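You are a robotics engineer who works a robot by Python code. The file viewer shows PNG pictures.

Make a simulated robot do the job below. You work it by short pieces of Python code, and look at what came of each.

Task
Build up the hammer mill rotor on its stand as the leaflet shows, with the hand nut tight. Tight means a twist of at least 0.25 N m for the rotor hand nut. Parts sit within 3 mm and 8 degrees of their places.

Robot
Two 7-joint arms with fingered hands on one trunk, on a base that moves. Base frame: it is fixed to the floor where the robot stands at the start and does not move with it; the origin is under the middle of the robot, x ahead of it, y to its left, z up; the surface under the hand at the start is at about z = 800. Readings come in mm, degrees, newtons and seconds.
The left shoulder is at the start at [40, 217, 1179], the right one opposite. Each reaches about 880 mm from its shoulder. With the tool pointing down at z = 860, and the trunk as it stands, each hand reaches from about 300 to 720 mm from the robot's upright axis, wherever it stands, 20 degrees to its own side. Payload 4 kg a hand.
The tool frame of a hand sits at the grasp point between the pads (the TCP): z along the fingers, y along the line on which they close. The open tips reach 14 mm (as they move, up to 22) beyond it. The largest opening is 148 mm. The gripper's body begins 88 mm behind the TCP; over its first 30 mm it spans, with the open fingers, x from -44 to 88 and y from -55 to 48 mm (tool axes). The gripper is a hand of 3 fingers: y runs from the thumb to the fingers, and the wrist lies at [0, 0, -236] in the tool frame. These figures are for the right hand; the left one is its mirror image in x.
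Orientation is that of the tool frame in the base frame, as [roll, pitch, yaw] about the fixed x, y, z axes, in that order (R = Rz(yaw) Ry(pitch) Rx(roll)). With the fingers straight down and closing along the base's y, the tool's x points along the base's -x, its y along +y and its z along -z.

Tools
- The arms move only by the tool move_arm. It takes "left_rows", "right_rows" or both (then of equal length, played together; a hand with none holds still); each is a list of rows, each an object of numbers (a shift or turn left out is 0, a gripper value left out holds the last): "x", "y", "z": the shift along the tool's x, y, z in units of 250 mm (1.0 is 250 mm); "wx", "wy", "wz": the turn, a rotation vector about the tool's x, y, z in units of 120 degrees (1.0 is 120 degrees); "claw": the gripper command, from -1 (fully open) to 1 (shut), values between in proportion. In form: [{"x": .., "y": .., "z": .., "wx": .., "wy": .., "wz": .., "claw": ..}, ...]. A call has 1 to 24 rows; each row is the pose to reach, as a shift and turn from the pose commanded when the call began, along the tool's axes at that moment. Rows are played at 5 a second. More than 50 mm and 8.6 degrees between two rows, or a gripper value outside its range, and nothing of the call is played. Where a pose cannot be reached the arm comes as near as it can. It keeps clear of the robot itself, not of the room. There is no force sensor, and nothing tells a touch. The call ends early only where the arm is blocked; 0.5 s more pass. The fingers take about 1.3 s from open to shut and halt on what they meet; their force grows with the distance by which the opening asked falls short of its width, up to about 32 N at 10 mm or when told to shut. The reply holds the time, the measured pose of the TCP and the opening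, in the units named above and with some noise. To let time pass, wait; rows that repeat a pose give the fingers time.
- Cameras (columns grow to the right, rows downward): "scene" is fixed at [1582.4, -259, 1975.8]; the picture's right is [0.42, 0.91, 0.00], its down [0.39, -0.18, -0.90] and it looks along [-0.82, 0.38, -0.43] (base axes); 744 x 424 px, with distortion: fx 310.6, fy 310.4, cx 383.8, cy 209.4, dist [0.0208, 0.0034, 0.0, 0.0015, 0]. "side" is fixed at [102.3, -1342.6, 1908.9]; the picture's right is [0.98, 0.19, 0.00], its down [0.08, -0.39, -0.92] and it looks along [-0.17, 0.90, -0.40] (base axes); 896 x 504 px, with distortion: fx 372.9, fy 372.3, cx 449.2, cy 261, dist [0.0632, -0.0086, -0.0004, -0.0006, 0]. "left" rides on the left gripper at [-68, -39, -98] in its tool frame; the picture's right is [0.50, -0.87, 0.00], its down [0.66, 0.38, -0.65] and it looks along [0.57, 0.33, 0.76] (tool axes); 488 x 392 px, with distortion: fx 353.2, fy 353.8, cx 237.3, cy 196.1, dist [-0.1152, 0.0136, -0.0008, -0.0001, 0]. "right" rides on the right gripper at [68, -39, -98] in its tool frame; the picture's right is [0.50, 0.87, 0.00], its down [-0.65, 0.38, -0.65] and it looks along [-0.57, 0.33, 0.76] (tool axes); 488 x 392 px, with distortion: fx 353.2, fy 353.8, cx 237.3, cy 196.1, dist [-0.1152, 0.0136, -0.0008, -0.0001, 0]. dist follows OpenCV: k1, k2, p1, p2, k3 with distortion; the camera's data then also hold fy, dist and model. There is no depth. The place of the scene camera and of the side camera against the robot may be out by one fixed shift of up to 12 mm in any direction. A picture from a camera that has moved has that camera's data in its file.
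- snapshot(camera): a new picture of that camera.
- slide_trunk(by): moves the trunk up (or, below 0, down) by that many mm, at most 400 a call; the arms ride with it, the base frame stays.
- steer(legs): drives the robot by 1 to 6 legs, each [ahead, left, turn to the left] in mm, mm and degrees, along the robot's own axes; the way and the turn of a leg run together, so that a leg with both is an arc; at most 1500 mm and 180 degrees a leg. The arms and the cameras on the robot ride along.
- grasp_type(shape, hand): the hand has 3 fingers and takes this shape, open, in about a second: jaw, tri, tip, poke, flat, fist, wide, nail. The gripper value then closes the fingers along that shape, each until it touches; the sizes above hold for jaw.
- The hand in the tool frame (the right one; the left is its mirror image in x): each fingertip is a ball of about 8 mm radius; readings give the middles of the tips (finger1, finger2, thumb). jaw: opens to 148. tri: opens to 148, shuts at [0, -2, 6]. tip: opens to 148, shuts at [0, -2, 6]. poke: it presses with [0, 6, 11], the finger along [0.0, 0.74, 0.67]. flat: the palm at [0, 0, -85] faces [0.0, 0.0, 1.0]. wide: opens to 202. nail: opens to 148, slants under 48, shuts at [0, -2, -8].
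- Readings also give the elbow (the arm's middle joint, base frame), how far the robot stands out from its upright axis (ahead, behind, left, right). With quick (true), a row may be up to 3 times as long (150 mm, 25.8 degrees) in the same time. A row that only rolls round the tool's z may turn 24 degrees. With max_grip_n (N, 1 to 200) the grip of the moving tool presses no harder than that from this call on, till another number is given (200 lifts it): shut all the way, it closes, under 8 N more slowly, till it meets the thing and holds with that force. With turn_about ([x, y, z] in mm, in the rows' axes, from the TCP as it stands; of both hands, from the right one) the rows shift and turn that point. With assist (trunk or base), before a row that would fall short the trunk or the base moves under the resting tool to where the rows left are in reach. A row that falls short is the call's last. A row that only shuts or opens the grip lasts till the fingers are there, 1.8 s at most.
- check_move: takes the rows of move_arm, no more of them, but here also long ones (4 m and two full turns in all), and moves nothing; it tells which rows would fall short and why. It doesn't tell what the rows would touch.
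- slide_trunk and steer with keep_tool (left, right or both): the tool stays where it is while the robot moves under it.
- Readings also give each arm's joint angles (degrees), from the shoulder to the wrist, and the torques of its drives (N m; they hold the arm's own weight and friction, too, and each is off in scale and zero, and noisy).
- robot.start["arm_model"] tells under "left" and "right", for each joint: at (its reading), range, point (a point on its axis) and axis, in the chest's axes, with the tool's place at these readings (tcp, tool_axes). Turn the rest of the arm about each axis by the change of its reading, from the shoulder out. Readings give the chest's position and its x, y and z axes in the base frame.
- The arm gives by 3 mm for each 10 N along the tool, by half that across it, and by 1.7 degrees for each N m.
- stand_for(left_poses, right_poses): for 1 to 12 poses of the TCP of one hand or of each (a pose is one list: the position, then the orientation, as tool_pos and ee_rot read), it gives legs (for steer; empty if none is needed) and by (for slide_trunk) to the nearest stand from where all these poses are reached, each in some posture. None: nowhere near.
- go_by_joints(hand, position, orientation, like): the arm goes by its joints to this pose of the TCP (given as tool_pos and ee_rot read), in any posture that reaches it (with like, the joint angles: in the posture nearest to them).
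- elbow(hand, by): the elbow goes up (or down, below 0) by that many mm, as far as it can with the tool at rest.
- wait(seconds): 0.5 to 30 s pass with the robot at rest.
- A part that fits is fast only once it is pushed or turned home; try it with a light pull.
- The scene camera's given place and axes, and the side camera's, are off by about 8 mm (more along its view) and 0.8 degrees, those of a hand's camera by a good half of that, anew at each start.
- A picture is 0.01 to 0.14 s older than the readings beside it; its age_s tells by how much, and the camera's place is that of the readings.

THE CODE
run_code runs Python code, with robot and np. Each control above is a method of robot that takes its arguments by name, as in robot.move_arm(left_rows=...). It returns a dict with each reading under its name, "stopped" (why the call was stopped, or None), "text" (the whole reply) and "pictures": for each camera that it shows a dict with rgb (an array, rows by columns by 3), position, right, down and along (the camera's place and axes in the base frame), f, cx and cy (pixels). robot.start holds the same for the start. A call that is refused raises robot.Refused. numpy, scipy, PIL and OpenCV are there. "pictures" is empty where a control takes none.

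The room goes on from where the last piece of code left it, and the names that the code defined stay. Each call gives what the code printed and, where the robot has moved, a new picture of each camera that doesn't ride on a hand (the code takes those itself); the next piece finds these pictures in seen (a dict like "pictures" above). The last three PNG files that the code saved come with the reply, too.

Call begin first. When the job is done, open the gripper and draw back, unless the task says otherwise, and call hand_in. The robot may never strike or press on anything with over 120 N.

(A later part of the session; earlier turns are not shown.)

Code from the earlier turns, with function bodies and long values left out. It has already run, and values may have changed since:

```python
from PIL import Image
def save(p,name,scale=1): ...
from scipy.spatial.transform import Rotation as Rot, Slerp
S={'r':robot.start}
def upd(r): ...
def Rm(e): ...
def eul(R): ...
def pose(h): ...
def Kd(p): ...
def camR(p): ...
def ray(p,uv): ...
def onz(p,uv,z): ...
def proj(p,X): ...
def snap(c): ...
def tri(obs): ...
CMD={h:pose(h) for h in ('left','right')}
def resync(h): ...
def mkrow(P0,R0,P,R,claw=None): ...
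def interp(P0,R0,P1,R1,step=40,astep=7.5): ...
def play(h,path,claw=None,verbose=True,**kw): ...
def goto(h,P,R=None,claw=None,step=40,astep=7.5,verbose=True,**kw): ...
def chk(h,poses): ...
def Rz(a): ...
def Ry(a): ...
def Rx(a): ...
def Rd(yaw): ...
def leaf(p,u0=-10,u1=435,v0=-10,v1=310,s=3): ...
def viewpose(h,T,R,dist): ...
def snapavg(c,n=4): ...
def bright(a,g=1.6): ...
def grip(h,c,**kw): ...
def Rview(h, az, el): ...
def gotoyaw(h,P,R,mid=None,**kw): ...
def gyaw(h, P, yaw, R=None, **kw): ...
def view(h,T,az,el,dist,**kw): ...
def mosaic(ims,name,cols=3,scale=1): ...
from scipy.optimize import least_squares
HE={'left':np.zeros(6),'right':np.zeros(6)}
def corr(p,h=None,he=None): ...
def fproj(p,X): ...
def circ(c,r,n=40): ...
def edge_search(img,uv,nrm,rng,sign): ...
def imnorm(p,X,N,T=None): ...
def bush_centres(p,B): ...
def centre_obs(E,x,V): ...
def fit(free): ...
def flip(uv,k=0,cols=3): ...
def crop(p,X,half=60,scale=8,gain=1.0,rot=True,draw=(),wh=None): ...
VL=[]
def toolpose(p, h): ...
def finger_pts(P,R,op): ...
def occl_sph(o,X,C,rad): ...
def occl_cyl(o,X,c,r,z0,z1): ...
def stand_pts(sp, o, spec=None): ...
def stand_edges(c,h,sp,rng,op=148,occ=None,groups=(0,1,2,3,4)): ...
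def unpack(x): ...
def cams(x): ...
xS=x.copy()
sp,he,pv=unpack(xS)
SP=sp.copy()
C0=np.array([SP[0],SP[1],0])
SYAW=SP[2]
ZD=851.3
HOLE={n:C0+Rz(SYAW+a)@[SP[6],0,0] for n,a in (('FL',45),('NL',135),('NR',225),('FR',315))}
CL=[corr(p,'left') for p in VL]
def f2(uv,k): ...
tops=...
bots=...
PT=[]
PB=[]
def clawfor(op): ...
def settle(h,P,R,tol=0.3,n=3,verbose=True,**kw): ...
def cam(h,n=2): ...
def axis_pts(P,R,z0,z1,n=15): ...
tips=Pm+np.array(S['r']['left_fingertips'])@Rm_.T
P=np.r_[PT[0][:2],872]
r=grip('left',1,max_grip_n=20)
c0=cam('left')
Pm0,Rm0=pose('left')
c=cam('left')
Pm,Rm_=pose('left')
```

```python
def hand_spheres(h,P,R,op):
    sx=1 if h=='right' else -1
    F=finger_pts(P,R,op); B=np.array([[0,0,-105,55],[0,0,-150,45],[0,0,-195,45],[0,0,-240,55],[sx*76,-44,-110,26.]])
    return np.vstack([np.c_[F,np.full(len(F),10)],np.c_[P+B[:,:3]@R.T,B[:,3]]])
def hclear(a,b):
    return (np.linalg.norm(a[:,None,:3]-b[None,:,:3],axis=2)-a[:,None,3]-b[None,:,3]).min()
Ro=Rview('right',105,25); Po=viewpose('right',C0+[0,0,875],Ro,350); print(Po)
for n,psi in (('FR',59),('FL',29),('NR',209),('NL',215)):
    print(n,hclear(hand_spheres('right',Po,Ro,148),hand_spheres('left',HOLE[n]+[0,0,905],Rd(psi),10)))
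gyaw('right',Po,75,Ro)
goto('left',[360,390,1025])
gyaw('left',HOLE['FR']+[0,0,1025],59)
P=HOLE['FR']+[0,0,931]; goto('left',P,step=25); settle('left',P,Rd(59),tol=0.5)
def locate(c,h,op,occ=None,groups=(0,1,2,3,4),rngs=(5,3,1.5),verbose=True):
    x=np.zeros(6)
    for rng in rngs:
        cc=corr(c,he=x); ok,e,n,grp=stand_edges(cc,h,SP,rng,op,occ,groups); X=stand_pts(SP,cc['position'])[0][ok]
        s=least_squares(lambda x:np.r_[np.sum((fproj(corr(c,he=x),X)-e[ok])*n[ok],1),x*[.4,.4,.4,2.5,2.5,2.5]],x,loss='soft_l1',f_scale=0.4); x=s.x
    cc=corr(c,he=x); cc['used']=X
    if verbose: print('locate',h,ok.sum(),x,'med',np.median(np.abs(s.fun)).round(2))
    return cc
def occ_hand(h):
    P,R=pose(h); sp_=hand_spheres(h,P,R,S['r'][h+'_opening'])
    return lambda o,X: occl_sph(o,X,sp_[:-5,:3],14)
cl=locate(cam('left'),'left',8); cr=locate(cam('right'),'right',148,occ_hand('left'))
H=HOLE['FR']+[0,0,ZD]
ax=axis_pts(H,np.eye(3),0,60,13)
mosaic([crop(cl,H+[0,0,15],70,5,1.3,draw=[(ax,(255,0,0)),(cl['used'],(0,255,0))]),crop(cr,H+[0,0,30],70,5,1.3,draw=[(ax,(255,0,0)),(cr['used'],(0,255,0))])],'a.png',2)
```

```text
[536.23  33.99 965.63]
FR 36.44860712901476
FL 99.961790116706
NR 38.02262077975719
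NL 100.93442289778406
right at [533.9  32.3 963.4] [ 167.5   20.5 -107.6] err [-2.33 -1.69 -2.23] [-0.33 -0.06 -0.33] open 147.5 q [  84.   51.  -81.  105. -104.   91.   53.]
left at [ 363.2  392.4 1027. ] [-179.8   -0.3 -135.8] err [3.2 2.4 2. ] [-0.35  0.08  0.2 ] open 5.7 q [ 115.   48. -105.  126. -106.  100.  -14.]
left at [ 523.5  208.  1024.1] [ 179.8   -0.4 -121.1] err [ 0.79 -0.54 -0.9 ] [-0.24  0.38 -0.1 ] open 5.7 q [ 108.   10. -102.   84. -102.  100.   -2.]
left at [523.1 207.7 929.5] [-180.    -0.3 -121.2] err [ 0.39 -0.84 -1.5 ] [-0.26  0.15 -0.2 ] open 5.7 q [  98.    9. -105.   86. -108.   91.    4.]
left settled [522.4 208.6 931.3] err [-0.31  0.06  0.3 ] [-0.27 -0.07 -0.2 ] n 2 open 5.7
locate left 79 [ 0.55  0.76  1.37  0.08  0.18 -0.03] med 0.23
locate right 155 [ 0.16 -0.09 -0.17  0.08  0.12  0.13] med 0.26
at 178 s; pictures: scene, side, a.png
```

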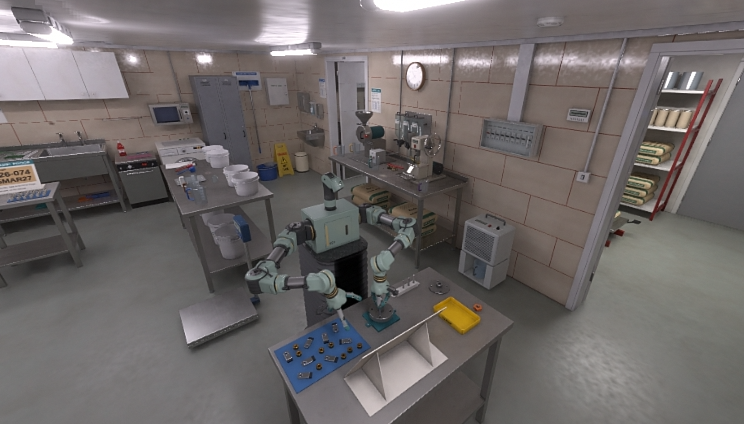

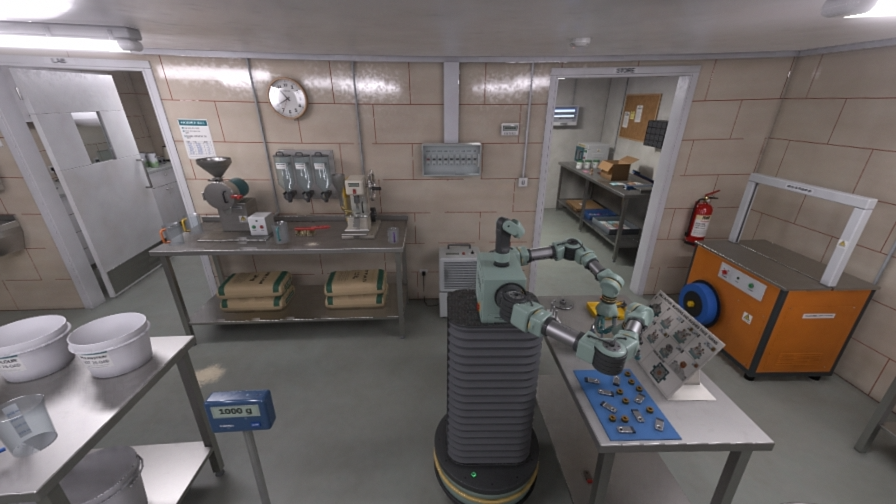

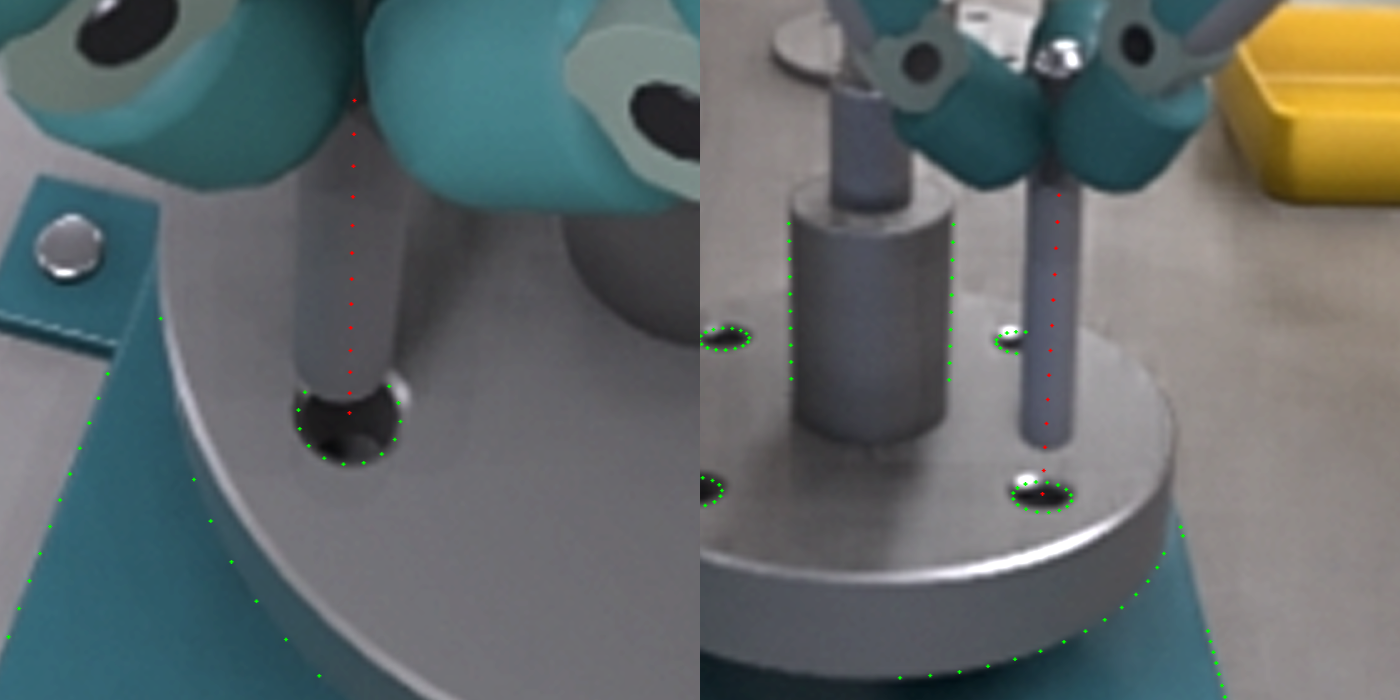

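```python
def down(h,z,step=3,**kw):
    P,R=CMD[h]; r=goto(h,[P[0],P[1],z],step=step,verbose=False,**kw); Pm,Rm_=pose(h)
    print('z',z,'err',Pm-CMD[h][0],np.degrees(Rot.from_matrix(Rm_@R.T).as_rotvec()),'tq',r[h+'_joint torques'][:4],'open',r[h+'_opening'])
    return Pm-CMD[h][0]
ims=[]
for z in (922,917,912,907,903):
    e=down('left',z)
    if z in (917,903): ims.append(crop(corr(snap('right'),'right'),H+[0,0,30],70,5,1.3))
    if e[2]>1.5: break
mosaic(ims,'a.png',2)
```

```text
z 922 err [-0.51 -1.14  0.5 ] [-0.36 -0.02 -0.1 ] tq [19.36, 1.07, 5.7, -1.32] open 5.7
z 917 err [-0.81 -1.94  0.6 ] [-0.41 -0.1  -0.1 ] tq [19.23, 0.97, 5.55, -1.56] open 5.6
z 912 err [ 0.19 -1.24  0.5 ] [-0.27 -0.07 -0.1 ] tq [19.4, 1.49, 5.79, -0.69] open 5.6
z 907 err [ 0.59 -1.14  0.8 ] [-0.27 -0.07 -0.1 ] tq [19.37, 0.94, 5.74, -1.1] open 5.6
z 903 err [ 0.19 -1.64  0.7 ] [-0.27 -0.07 -0.1 ] tq [19.35, 1.28, 5.72, -1.1] open 5.6
at 182 s; pictures: scene, side, a.png
```

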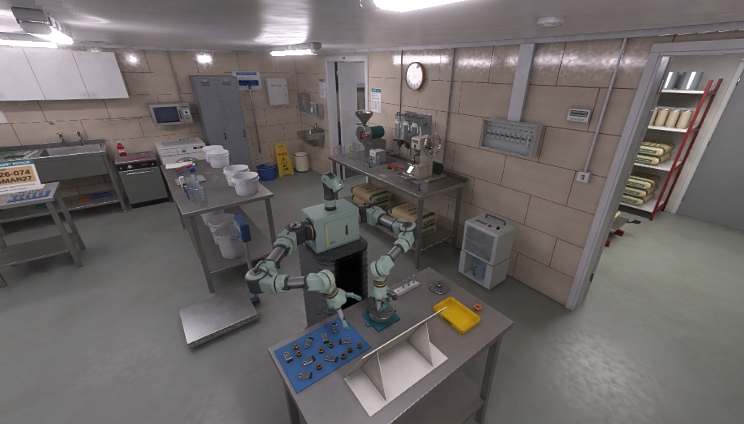

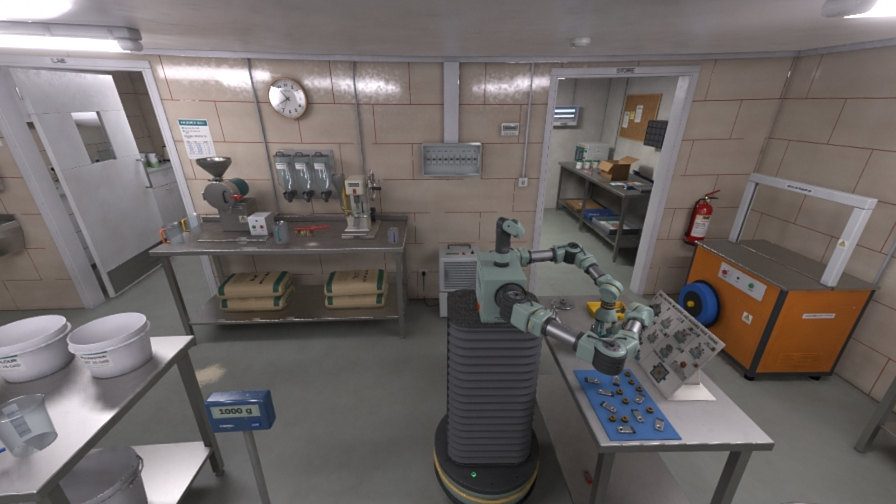

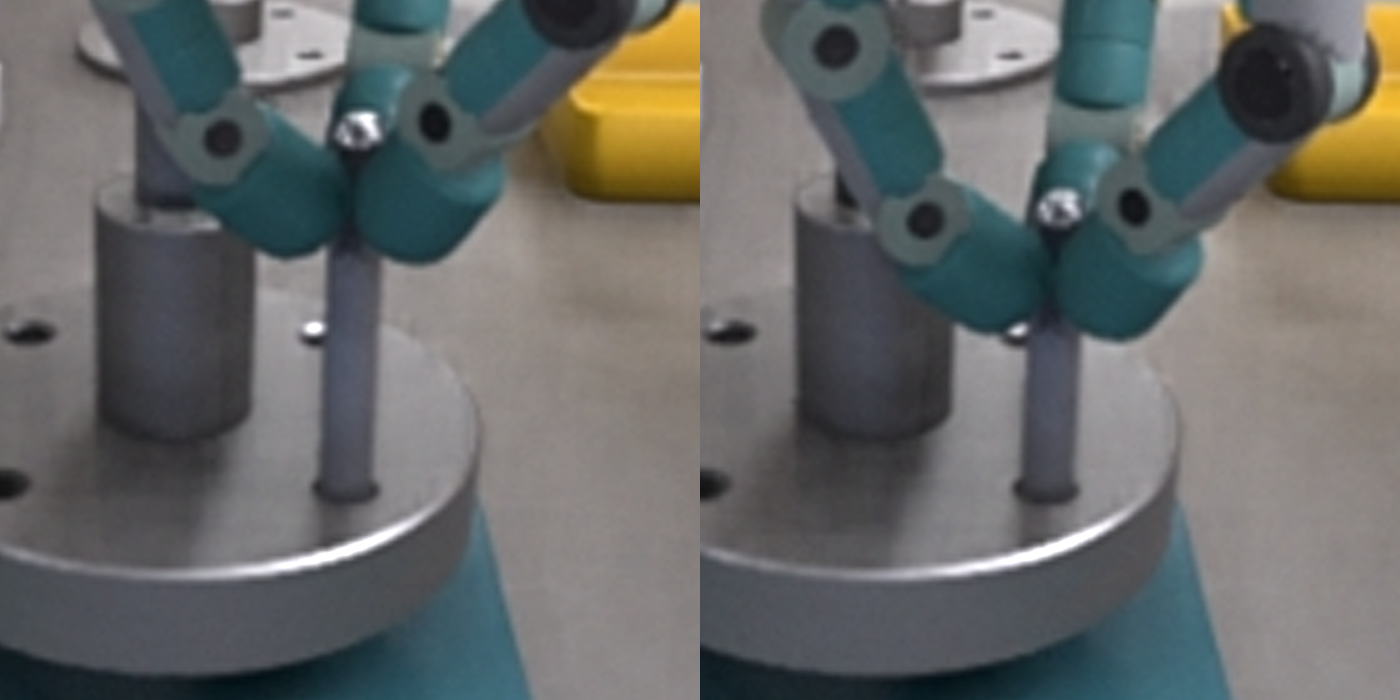

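```python
ims=[]
for z in (901,899,897,895,893):
    e=down('left',z)
    c=cam('left',1); ims.append(crop(c,[237,215],60,3,1.3))
    if e[2]>2.0: break
print(S['r']['left_fingertips'])
mosaic(ims,'a.png',4)
```

```text
z 901 err [-0.01 -1.74  0.2 ] [-0.24 -0.21 -0.2 ] tq [19.52, 1.92, 5.68, -1.08] open 5.6
z 899 err [-0.11 -1.64  1.9 ] [-0.38 -0.24  0.  ] tq [18.04, 1.71, 4.99, -0.44] open 5.6
z 897 err [-0.51 -1.94  3.7 ] [-0.38 -0.24  0.  ] tq [16.0, 0.39, 4.35, -0.55] open 5.6
[[-9.1, 4.4, 4.6], [9.1, 4.3, 4.7], [0.7, -8.2, 5.2]]
at 184 s; pictures: scene, side, a.png
```

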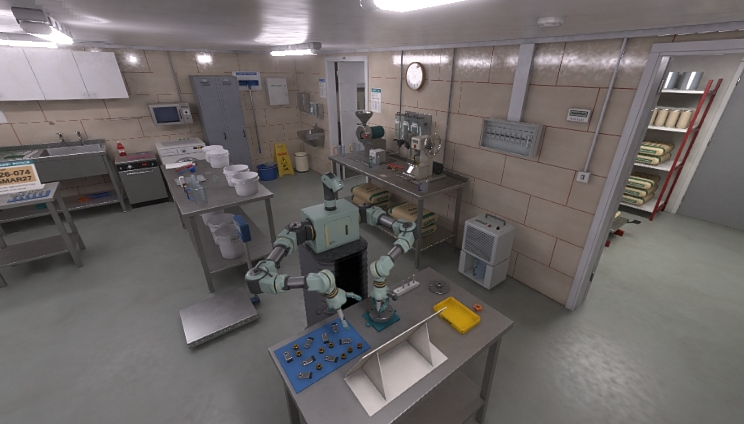

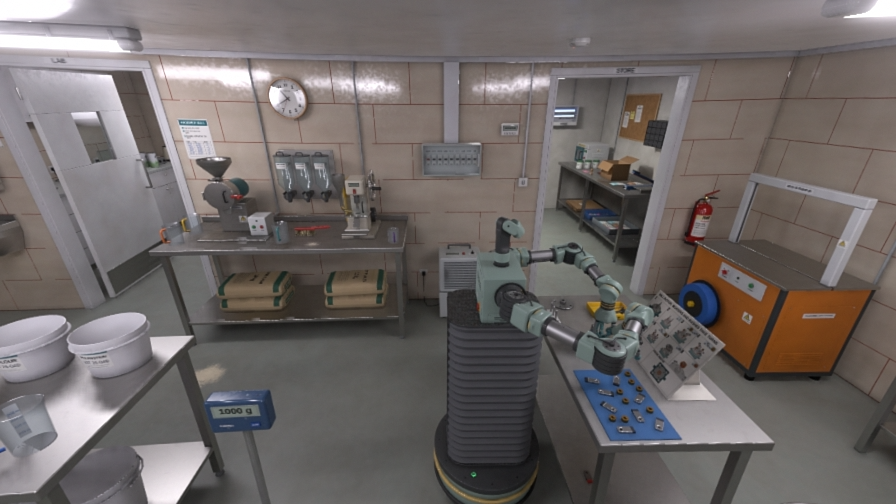

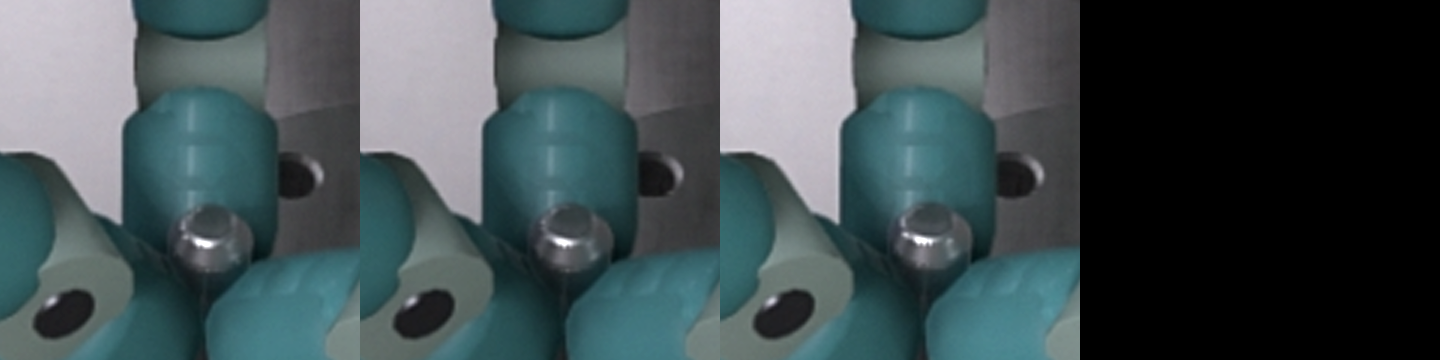

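```python
def release_up(h,op,z,zrel=None):
    if zrel is not None: down(h,zrel)
    grip(h,clawfor(op)); P,R=CMD[h]; goto(h,[P[0],P[1],P[2]+24],step=8,verbose=False); goto(h,[P[0],P[1],z],step=35,verbose=False)
release_up('left',22,1000,900)
cr=locate(cam('right'),'right',148,occ_hand('left'))
im0=crop(cr,H+[0,0,30],70,5,1.3,draw=[(axis_pts(H,np.eye(3),0,60,13),(255,0,0))])
def fetch_pin(k,psi):
    P=np.r_[PT[k][:2],905]
    gyaw('left',[P[0],P[1],1000],psi,claw=clawfor(26),verbose=False); goto('left',P,verbose=False); settle('left',P,Rd(psi),tol=0.6,n=2)
    c=cam('left',1); Pm,Rm_=pose('left')
    im=crop(c,Pm-[0,0,25],70,5,1.3,draw=[(axis_pts(Pm,Rm_,0,85,18),(255,0,0)),(np.array([PT[k]]),(0,255,0))])
    return im
def take_pin(k,psi,dxy=(0,0)):
    P=np.r_[PT[k][:2]+dxy,872]
    goto('left',P,step=15,verbose=False); settle('left',P,Rd(psi),tol=0.6,n=2)
    r=grip('left',1,max_grip_n=20); print(r['left_opening'],r['left_fingertips'],r['left_tool_pos'])
    goto('left',P+[0,0,30],step=6,verbose=False); goto('left',np.r_[P[:2],1025],step=30,verbose=False)
def over_hole(n,psi,z=929):
    gyaw('left',HOLE[n]+[0,0,1025],psi,verbose=False)
    P=HOLE[n]+[0,0,z]; goto('left',P,step=25,verbose=False); settle('left',P,Rd(psi),tol=0.5)
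def look_hole(n,name='a.png'):
    cl=locate(cam('left'),'left',8); cr=locate(cam('right'),'right',148,occ_hand('left'))
    H=HOLE[n]+[0,0,ZD]; ax=axis_pts(H,np.eye(3),0,60,13)
    mosaic([crop(cl,H+[0,0,15],70,5,1.3,draw=[(ax,(255,0,0)),(cl['used'],(0,255,0))]),crop(cr,H+[0,0,30],50,7,1.3,draw=[(ax,(255,0,0)),(cr['used'],(0,255,0))])],name,2)
    return cl,cr
im1=fetch_pin(1,44)
mosaic([im0,im1],'a.png',2)
```

```text
z 900 err [-0.11 -1.94  0.9 ] [-0.38 -0.24  0.  ] tq [18.84, 0.62, 5.01, -0.96] open 5.6
locate right 149 [-0.11 -0.47 -0.48 -0.    0.16  0.2 ] med 0.2
left settled [341.1 435.3 905.9] err [0.21 0.31 0.9 ] [ 0.07 -0.21  0.1 ] n 1 open 25.2
at 193 s; pictures: scene, side, a.png
```

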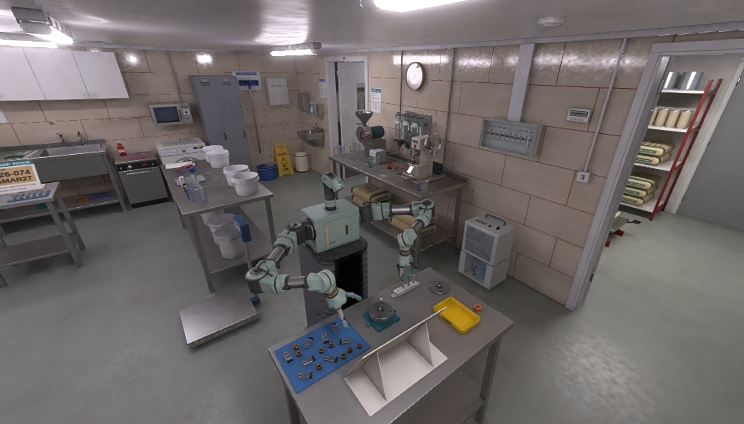

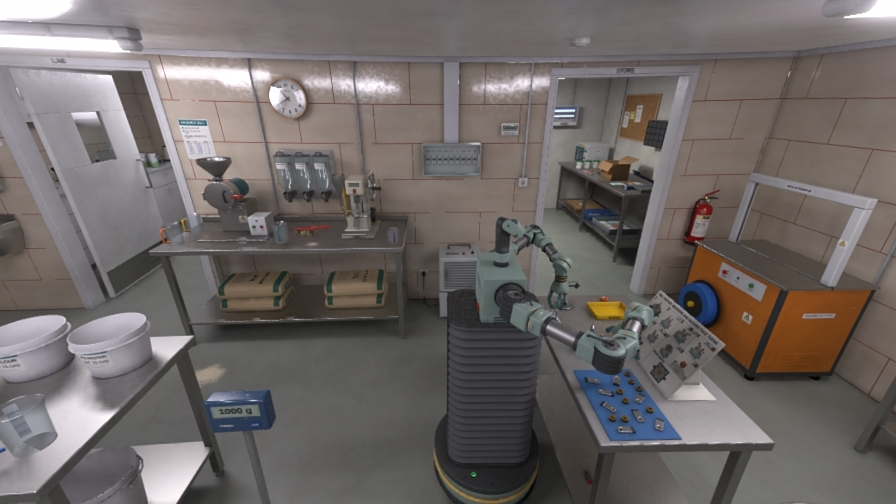

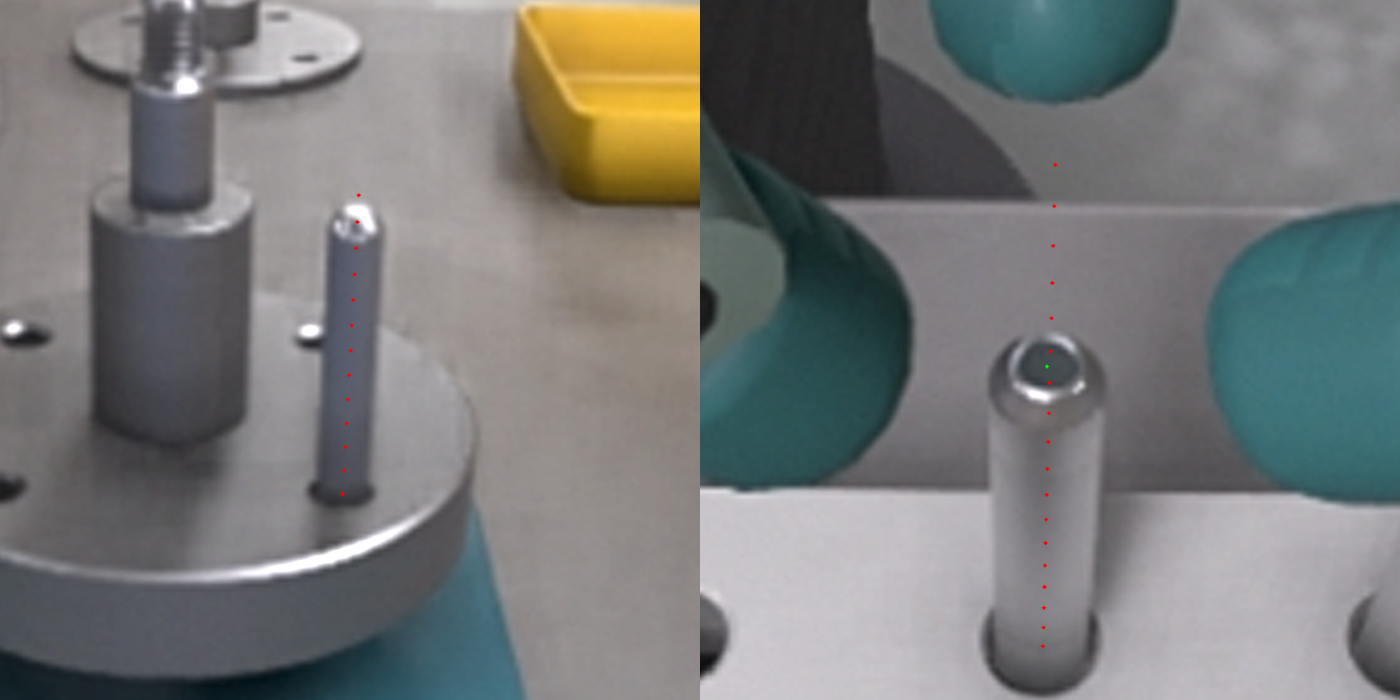

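```python
take_pin(1,44)
def observe(h,az,el=25,dist=350,T=None):
    Ro=Rview(h,az,el); Po=viewpose(h,C0+[0,0,875] if T is None else T,Ro,dist); gyaw(h,Po,az-(30 if h=='right' else 150),Ro,verbose=False)
observe('right',100)
over_hole('FL',29)
cl,cr=look_hole('FL')
```

```text
left settled [338.7 432.9 872.7] err [-2.19 -2.09  0.7 ] [ 0.14 -0.    0.2 ] n 1 open 25.2
5.0 [[-8.9, 3.8, 6.2], [9.9, 6.4, 4.9], [0.1, -7.2, 5.1]] [339.0, 433.0, 872.6]
left settled [506.5 272.4 928.3] err [-0.22 -0.09 -0.7 ] [-0.1   0.18 -0.2 ] n 2 open 5.3
locate left 71 [ 1.18  0.64  0.4   0.11 -0.27 -0.23] med 0.19
locate right 161 [-0.2   0.96  0.22  0.18  0.05  0.23] med 0.22
at 206 s; pictures: scene, side, a.png
```

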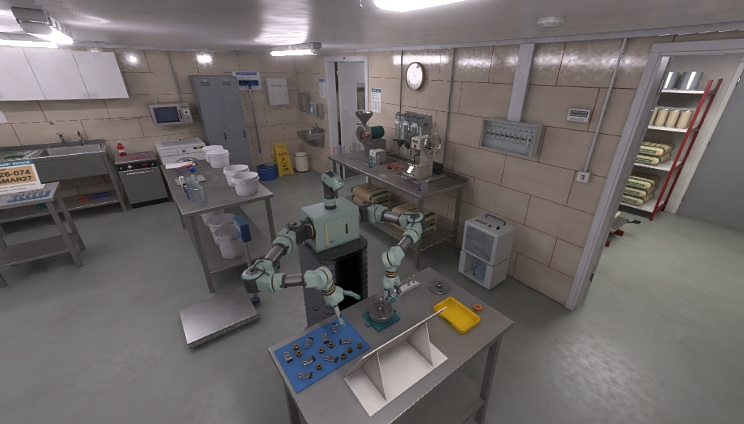

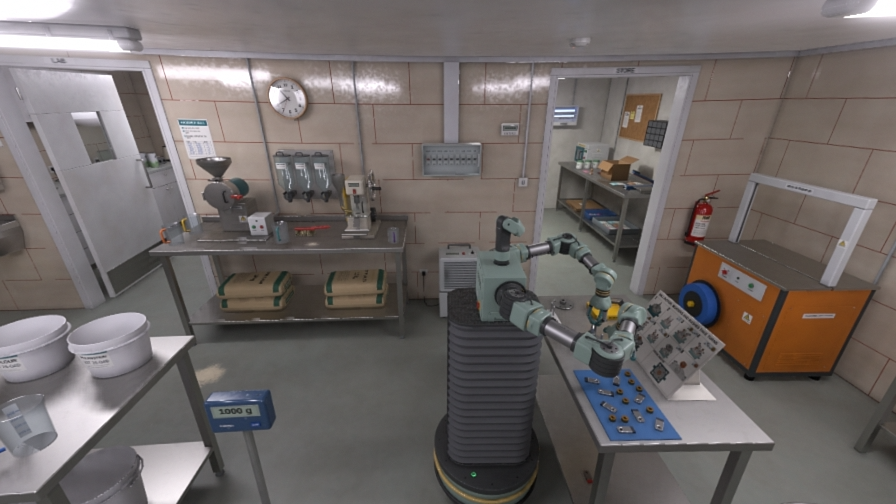

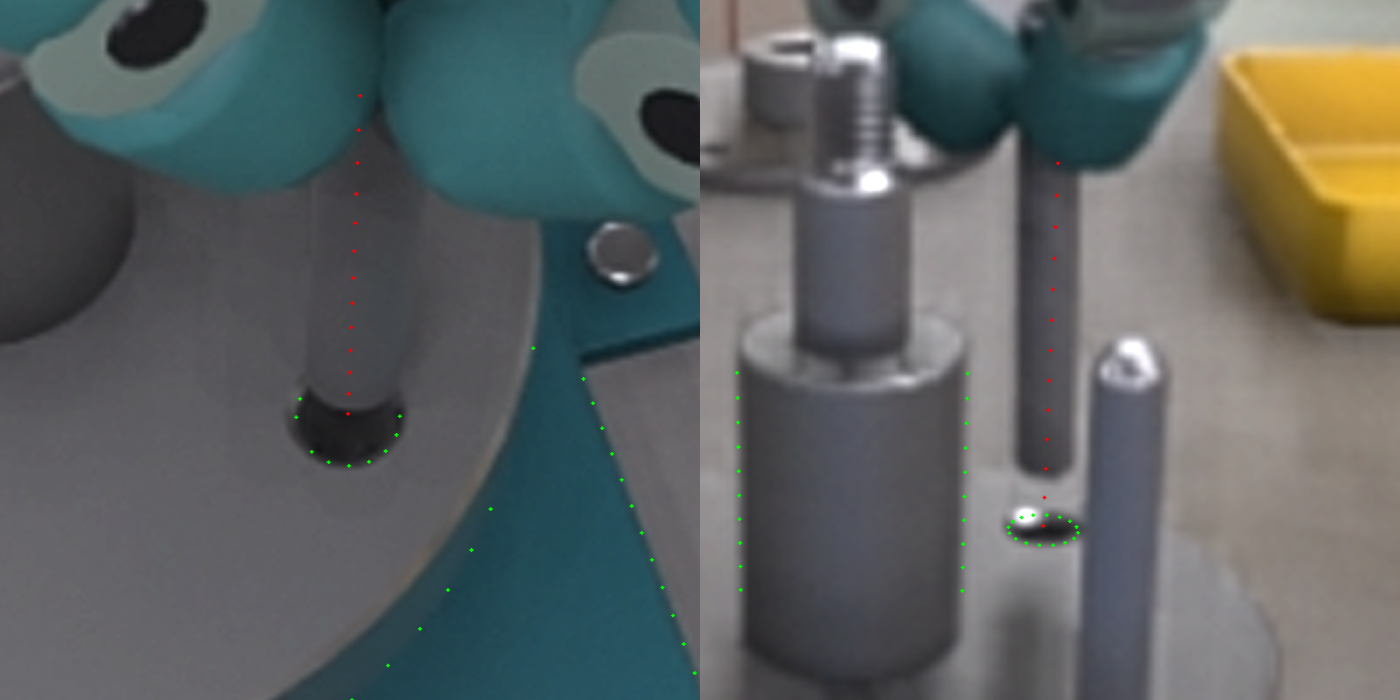

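```python
def insert_pin():
    for z in (922,917,912,906,902,900,898,896):
        e=down('left',z)
        if e[2]>2.2: break
    zb=pose('left')[0][2]; print('bottom',zb); return zb
zb=insert_pin()
if zb<903:
    release_up('left',22,1000,zb-0.7)
    cr=locate(cam('right'),'right',148,occ_hand('left'))
    im0=crop(cr,C0+[0,0,880],70,5,1.3,draw=[(axis_pts(HOLE[n]+[0,0,ZD],np.eye(3),0,57,4),(255,0,0)) for n in HOLE])
    im1=fetch_pin(2,164)
    mosaic([im0,im1],'a.png',2)
```

```text
z 922 err [ 1.18  0.61 -1.4 ] [-0.1   0.18 -0.2 ] tq [19.12, 0.68, 5.74, -1.26] open 5.0
z 917 err [0.18 0.21 0.2 ] [-0.1   0.18 -0.2 ] tq [19.18, 0.94, 5.83, -1.36] open 5.0
z 912 err [-0.82  1.31 -0.7 ] [-0.1   0.18 -0.2 ] tq [19.08, 1.04, 5.67, -1.0] open 5.0
z 906 err [-0.32  0.41  0.  ] [-0.1   0.18 -0.2 ] tq [18.81, 0.89, 5.41, -1.18] open 5.0
z 902 err [ 0.08 -0.09  1.2 ] [-0.14  0.04 -0.2 ] tq [17.29, 1.08, 4.35, -0.93] open 4.6
z 900 err [ 0.68 -0.29 -0.3 ] [-0.14  0.04 -0.2 ] tq [17.14, 1.13, 3.81, -0.65] open 4.6
z 898 err [ 0.48 -0.29  1.4 ] [-0.09 -0.05 -0.2 ] tq [16.11, 1.9, 3.11, -0.08] open 4.7
z 896 err [ 1.08 -0.09  3.2 ] [-0.09 -0.05 -0.2 ] tq [14.55, 1.2, 2.41, -0.96] open 5.1
bottom 899.2
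z 898.5 err [ 0.68 -0.19  0.9 ] [-0.05  0.09 -0.2 ] tq [16.66, 2.25, 3.6, -0.33] open 5.1
locate right 159 [-0.15  0.2  -0.28  0.02  0.03  0.28] med 0.23
left settled [332.1 474.3 905.2] err [0.91 0.47 0.2 ] [0.03 0.1  0.1 ] n 1 open 26.8
at 223 s; pictures: scene, side, a.png
```

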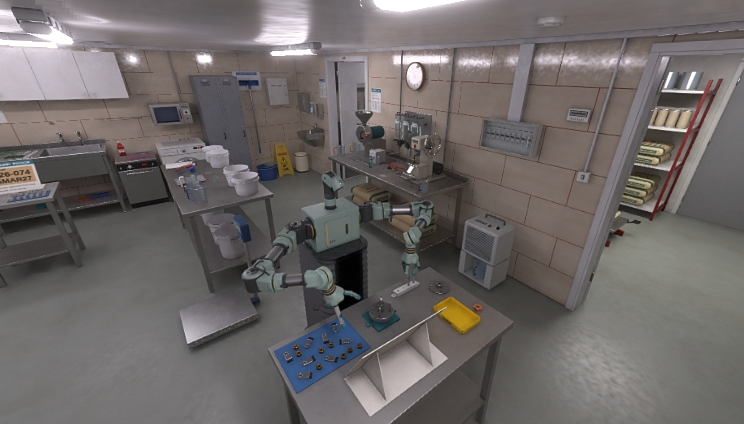

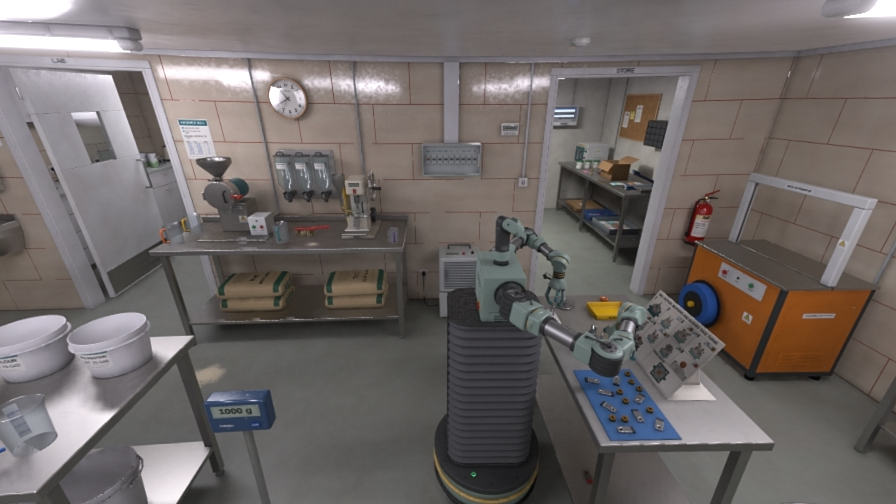

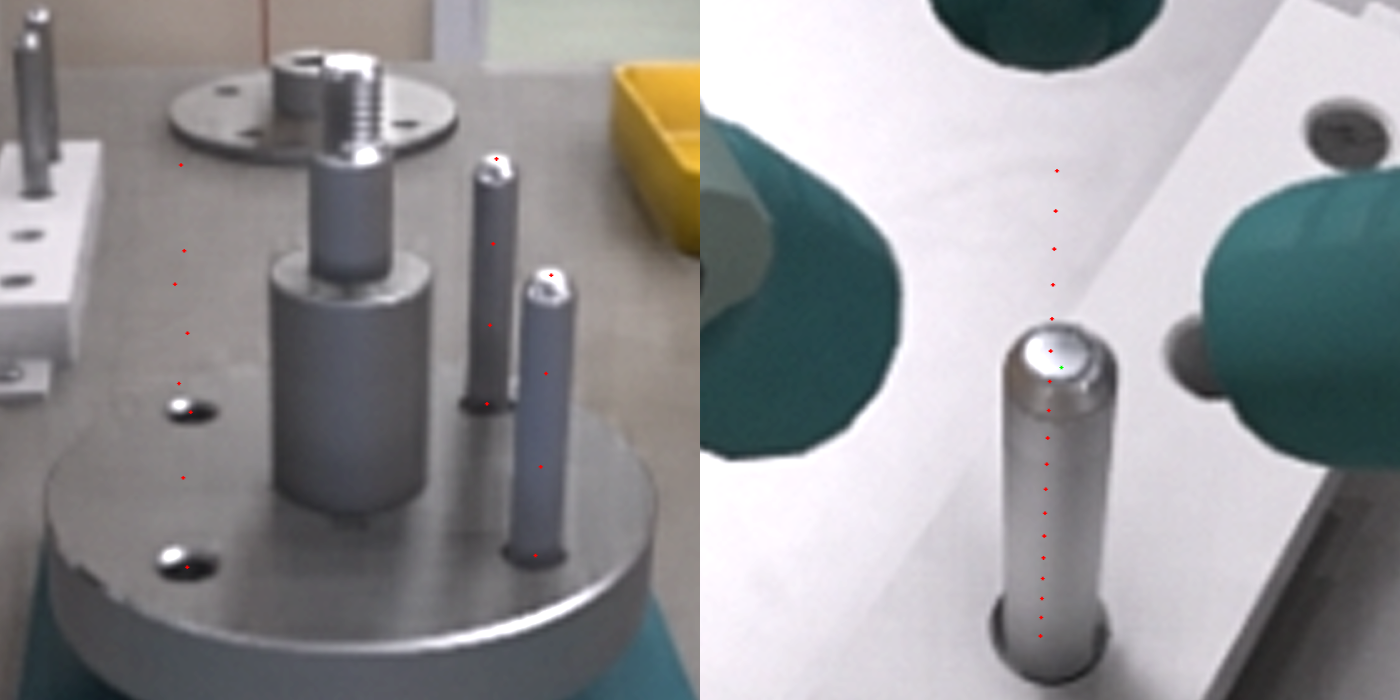

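```python
def settle(h,P,R,tol=0.5,n=3,verbose=True,**kw):
    P=np.array(P,float)
    for i in range(n+1):
        upd(robot.wait(seconds=0.5))
        Pm,Rm_=pose(h); e=np.linalg.norm(P-Pm); ea=np.degrees(np.linalg.norm(Rot.from_matrix(Rm_.T@R).as_rotvec()))
        if (e<tol and ea<0.4) or i==n: break
        resync(h); play(h,[(P,R)],verbose=False,**kw)
    CMD[h]=(P,R)
    if verbose: print(h,'settled',Pm,'err',Pm-P,np.degrees(Rot.from_matrix(Rm_@R.T).as_rotvec()),'n',i,'open',S['r'][h+'_opening'])
take_pin(2,164)
observe('right',108)
over_hole('NL',212)
print(S['r']['left_joint angles'])
cl,cr=look_hole('NL')
```

```text
left settled [330.9 473.  872.2] err [-0.29 -0.83  0.2 ] [-0.18 -0.26 -0.4 ] n 2 open 26.8
6.5 [[-9.9, 6.5, 4.4], [8.3, 5.0, 4.9], [0.7, -7.8, 4.4]] [331.9, 474.5, 871.0]
left settled [442.5 257.6 928.9] err [-0.26  1.1  -0.1 ] [-0.12 -0.19  0.1 ] n 3 open 6.8
[88.6, 23.5, -92.5, 110.1, -126.1, 105.8, 163.2]
locate left 66 [-0.54  1.47  2.22  0.73  0.2  -0.14] med 0.28
locate right 151 [-0.86 -0.06 -0.62  0.07  0.15  0.22] med 0.2
at 241 s; pictures: scene, side, a.png
```

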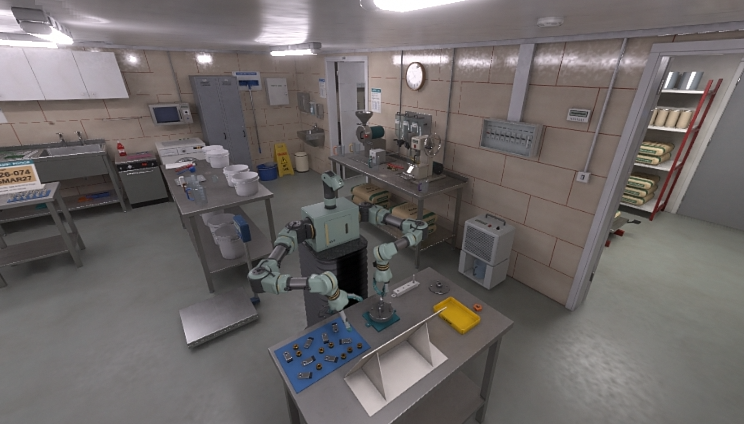

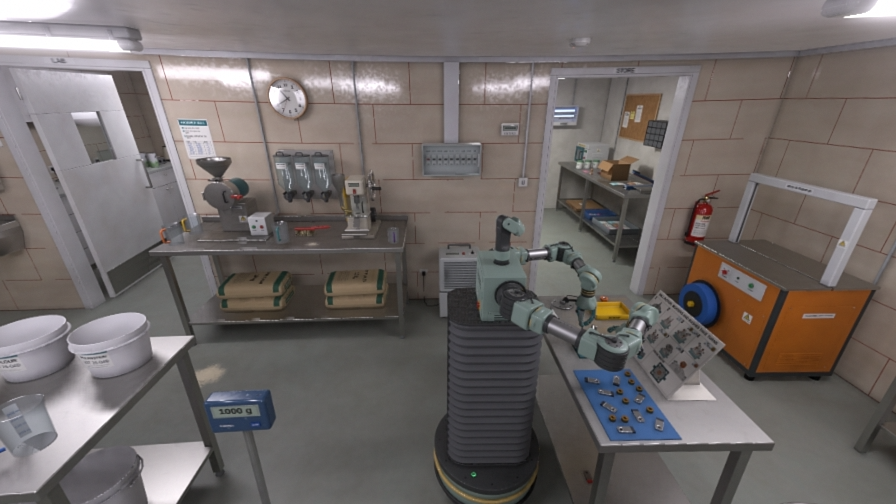

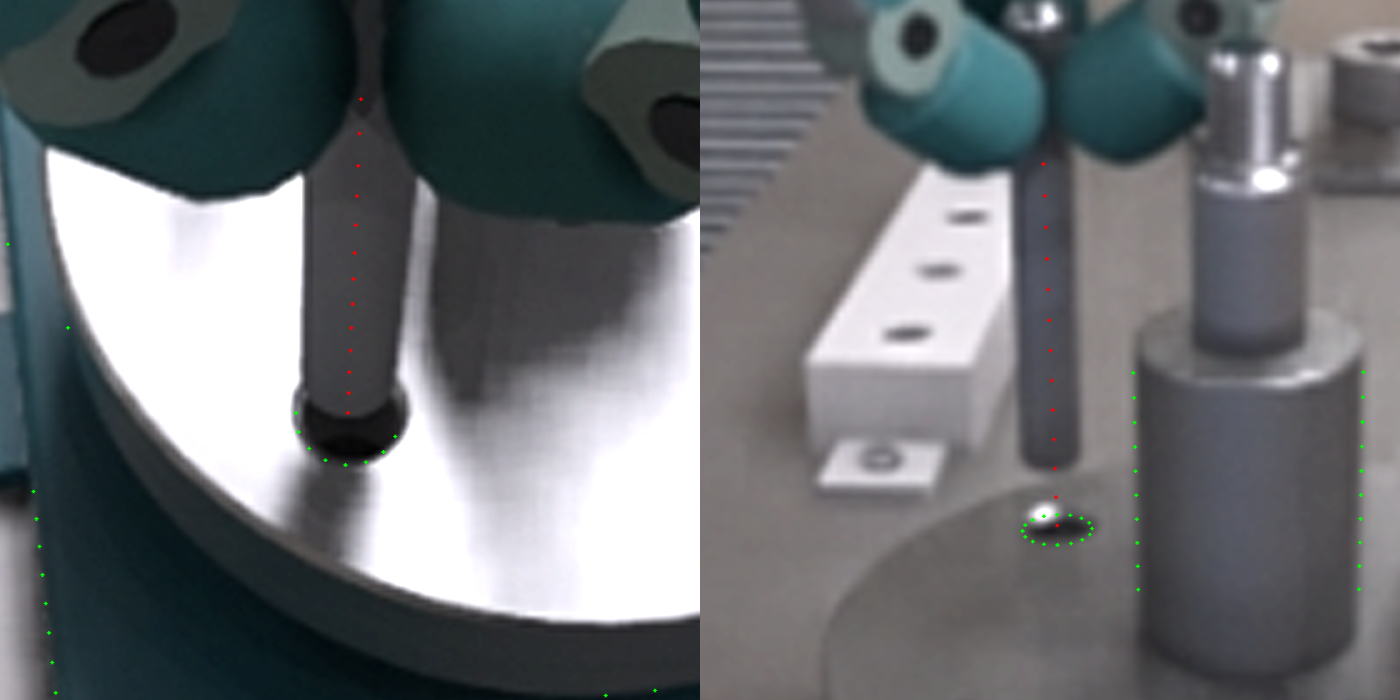

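```python
def nudge(h,d,**kw):
    P,R=CMD[h]; return play(h,[(P+np.array(d,float),R)],verbose=False,**kw)
nudge('left',[0.5,0,0])
zb=insert_pin()
if zb<903:
    release_up('left',20,1000,zb-0.7)
    cr=locate(cam('right'),'right',148,occ_hand('left'))
    im0=crop(cr,C0+[0,0,880],70,5,1.3,draw=[(axis_pts(HOLE[n]+[0,0,ZD],np.eye(3),0,57,4),(255,0,0)) for n in HOLE])
    im1=fetch_pin(3,164)
    mosaic([im0,im1],'a.png',2)
```

```text
z 922 err [-0.26  0.2  -1.4 ] [-0.08 -0.05  0.1 ] tq [17.51, 0.93, 5.81, -0.02] open 6.8
z 917 err [0.64 2.   0.6 ] [-0.12 -0.19  0.1 ] tq [17.39, 0.74, 5.78, -0.27] open 7.1
z 912 err [ 0.54  0.6  -2.6 ] [-0.12 -0.19  0.1 ] tq [17.44, 0.58, 5.6, -0.09] open 7.1
z 906 err [-0.16  2.   -1.9 ] [-0.17 -0.11  0.1 ] tq [17.53, 0.81, 5.7, 0.41] open 7.1
z 902 err [ 0.44  2.   -0.4 ] [-0.12 -0.19  0.1 ] tq [17.53, 0.76, 5.84, 0.05] open 7.1
z 900 err [-0.16  1.6   0.3 ] [-0.12 -0.19  0.1 ] tq [16.69, 0.72, 5.27, -0.11] open 7.1
z 898 err [0.84 2.5  0.2 ] [-0.12 -0.19  0.1 ] tq [15.4, 1.65, 4.78, 0.31] open 7.0
z 896 err [1.04 2.   1.8 ] [-0.08 -0.05  0.1 ] tq [14.31, 0.8, 2.94, -0.2] open 7.6
bottom 897.8
z 897.0999999999999 err [1.04 2.   0.8 ] [0.  0.  0.1] tq [15.03, 1.08, 3.32, 0.07] open 7.6
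locate right 149 [-0.33  1.21 -0.08  0.3   0.07  0.22] med 0.19
left settled [320.9 512.6 905.3] err [-0.83 -0.11  0.3 ] [ 0.1  -0.03 -0.1 ] n 2 open 27.4
at 257 s; pictures: scene, side, a.png
```

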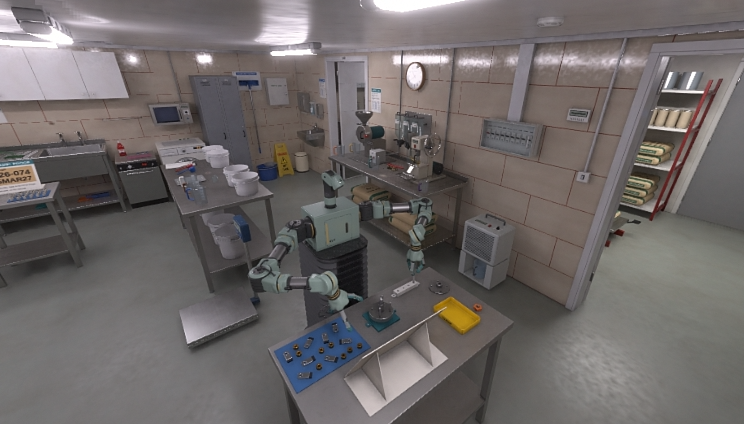

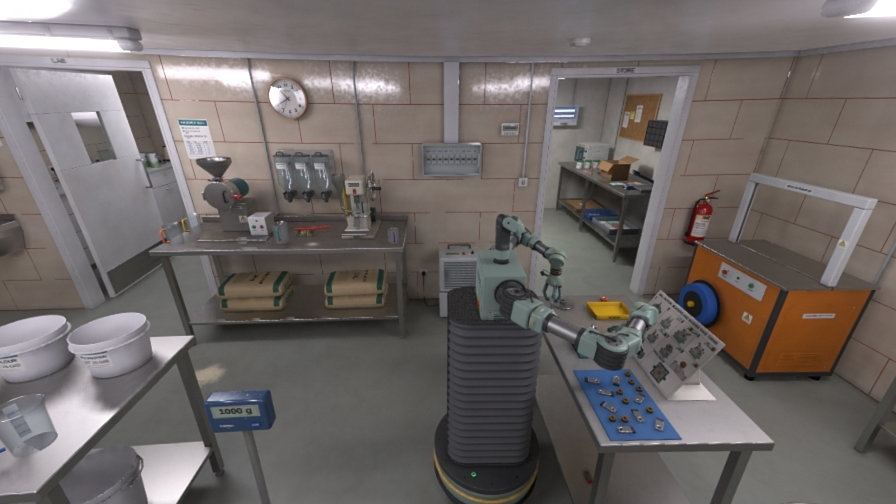

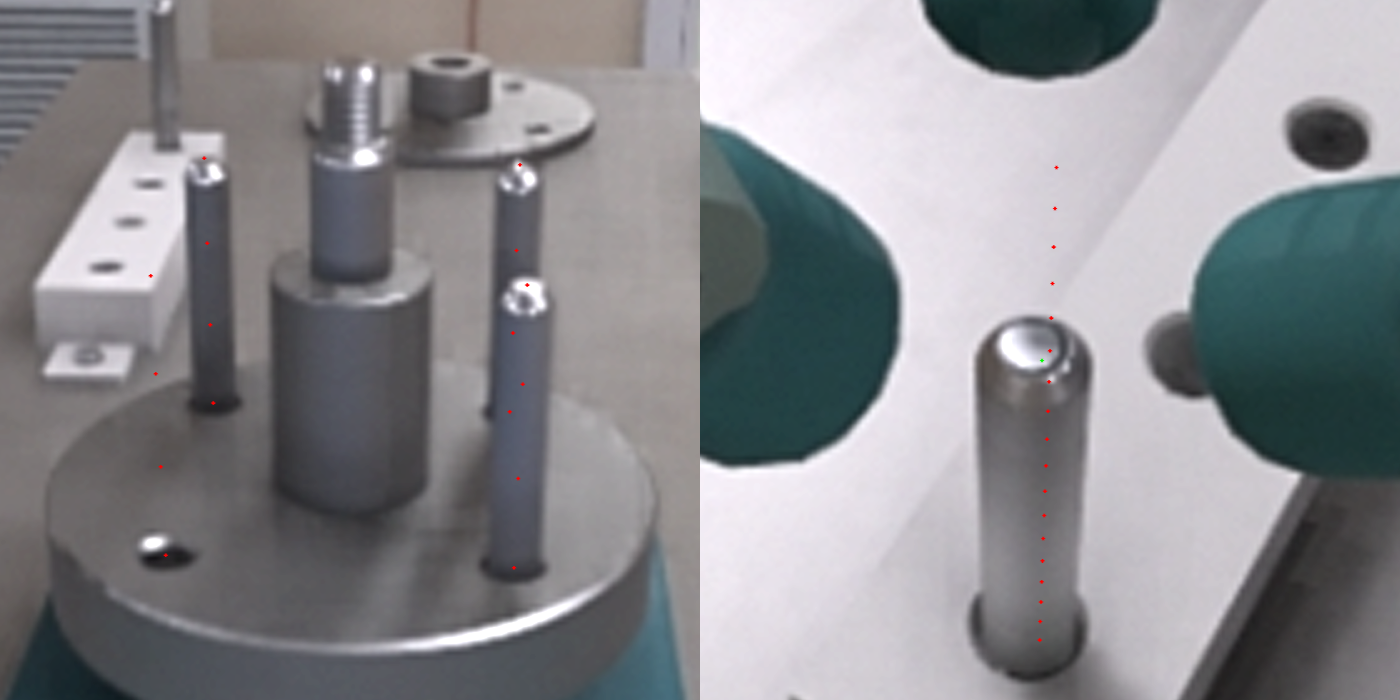

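```python
c=cam('left',1); d=-c['right']*1.2*(-1)
print(d)
P,R=CMD['left']; goto('left',np.r_[P[:2]+d[:2],872],step=15)
r=grip('left',1,max_grip_n=20); print(r['left_opening'],r['left_fingertips'],r['left_tool_pos'])
P,R=CMD['left']; goto('left',P+[0,0,30],step=6,verbose=False); goto('left',np.r_[P[:2],1025],step=30,verbose=False)
observe('right',108,25,365)
over_hole('NR',205)
print(S['r']['left_joint angles'])
cl,cr=look_hole('NR')
```

```text
[ 0.86  0.84 -0.  ]
left at [321.2 513.1 873.4] [-179.9    0.1  -16.1] err [-1.39 -0.45  1.4 ] [ 0.12  0.07 -0.1 ] open 27.4 q [  89.   68. -106.  125. -127.   91.   93.]
7.9 [[-9.3, 4.0, 5.0], [8.8, 4.6, 4.5], [0.3, -10.5, 5.2]] [321.2, 513.0, 873.3]
left settled [458.5 193.3 929.6] err [-0.26  0.75  0.6 ] [ 0.08 -0.18 -0.2 ] n 3 open 8.0
[87.9, 13.0, -92.3, 102.6, -126.8, 106.1, 158.8]
locate left 54 [-0.66  0.57  1.23  0.31 -0.16  0.06] med 0.26
locate right 150 [-0.18  0.32 -0.54  0.14  0.11  0.34] med 0.19
at 273 s; pictures: scene, side, a.png
```

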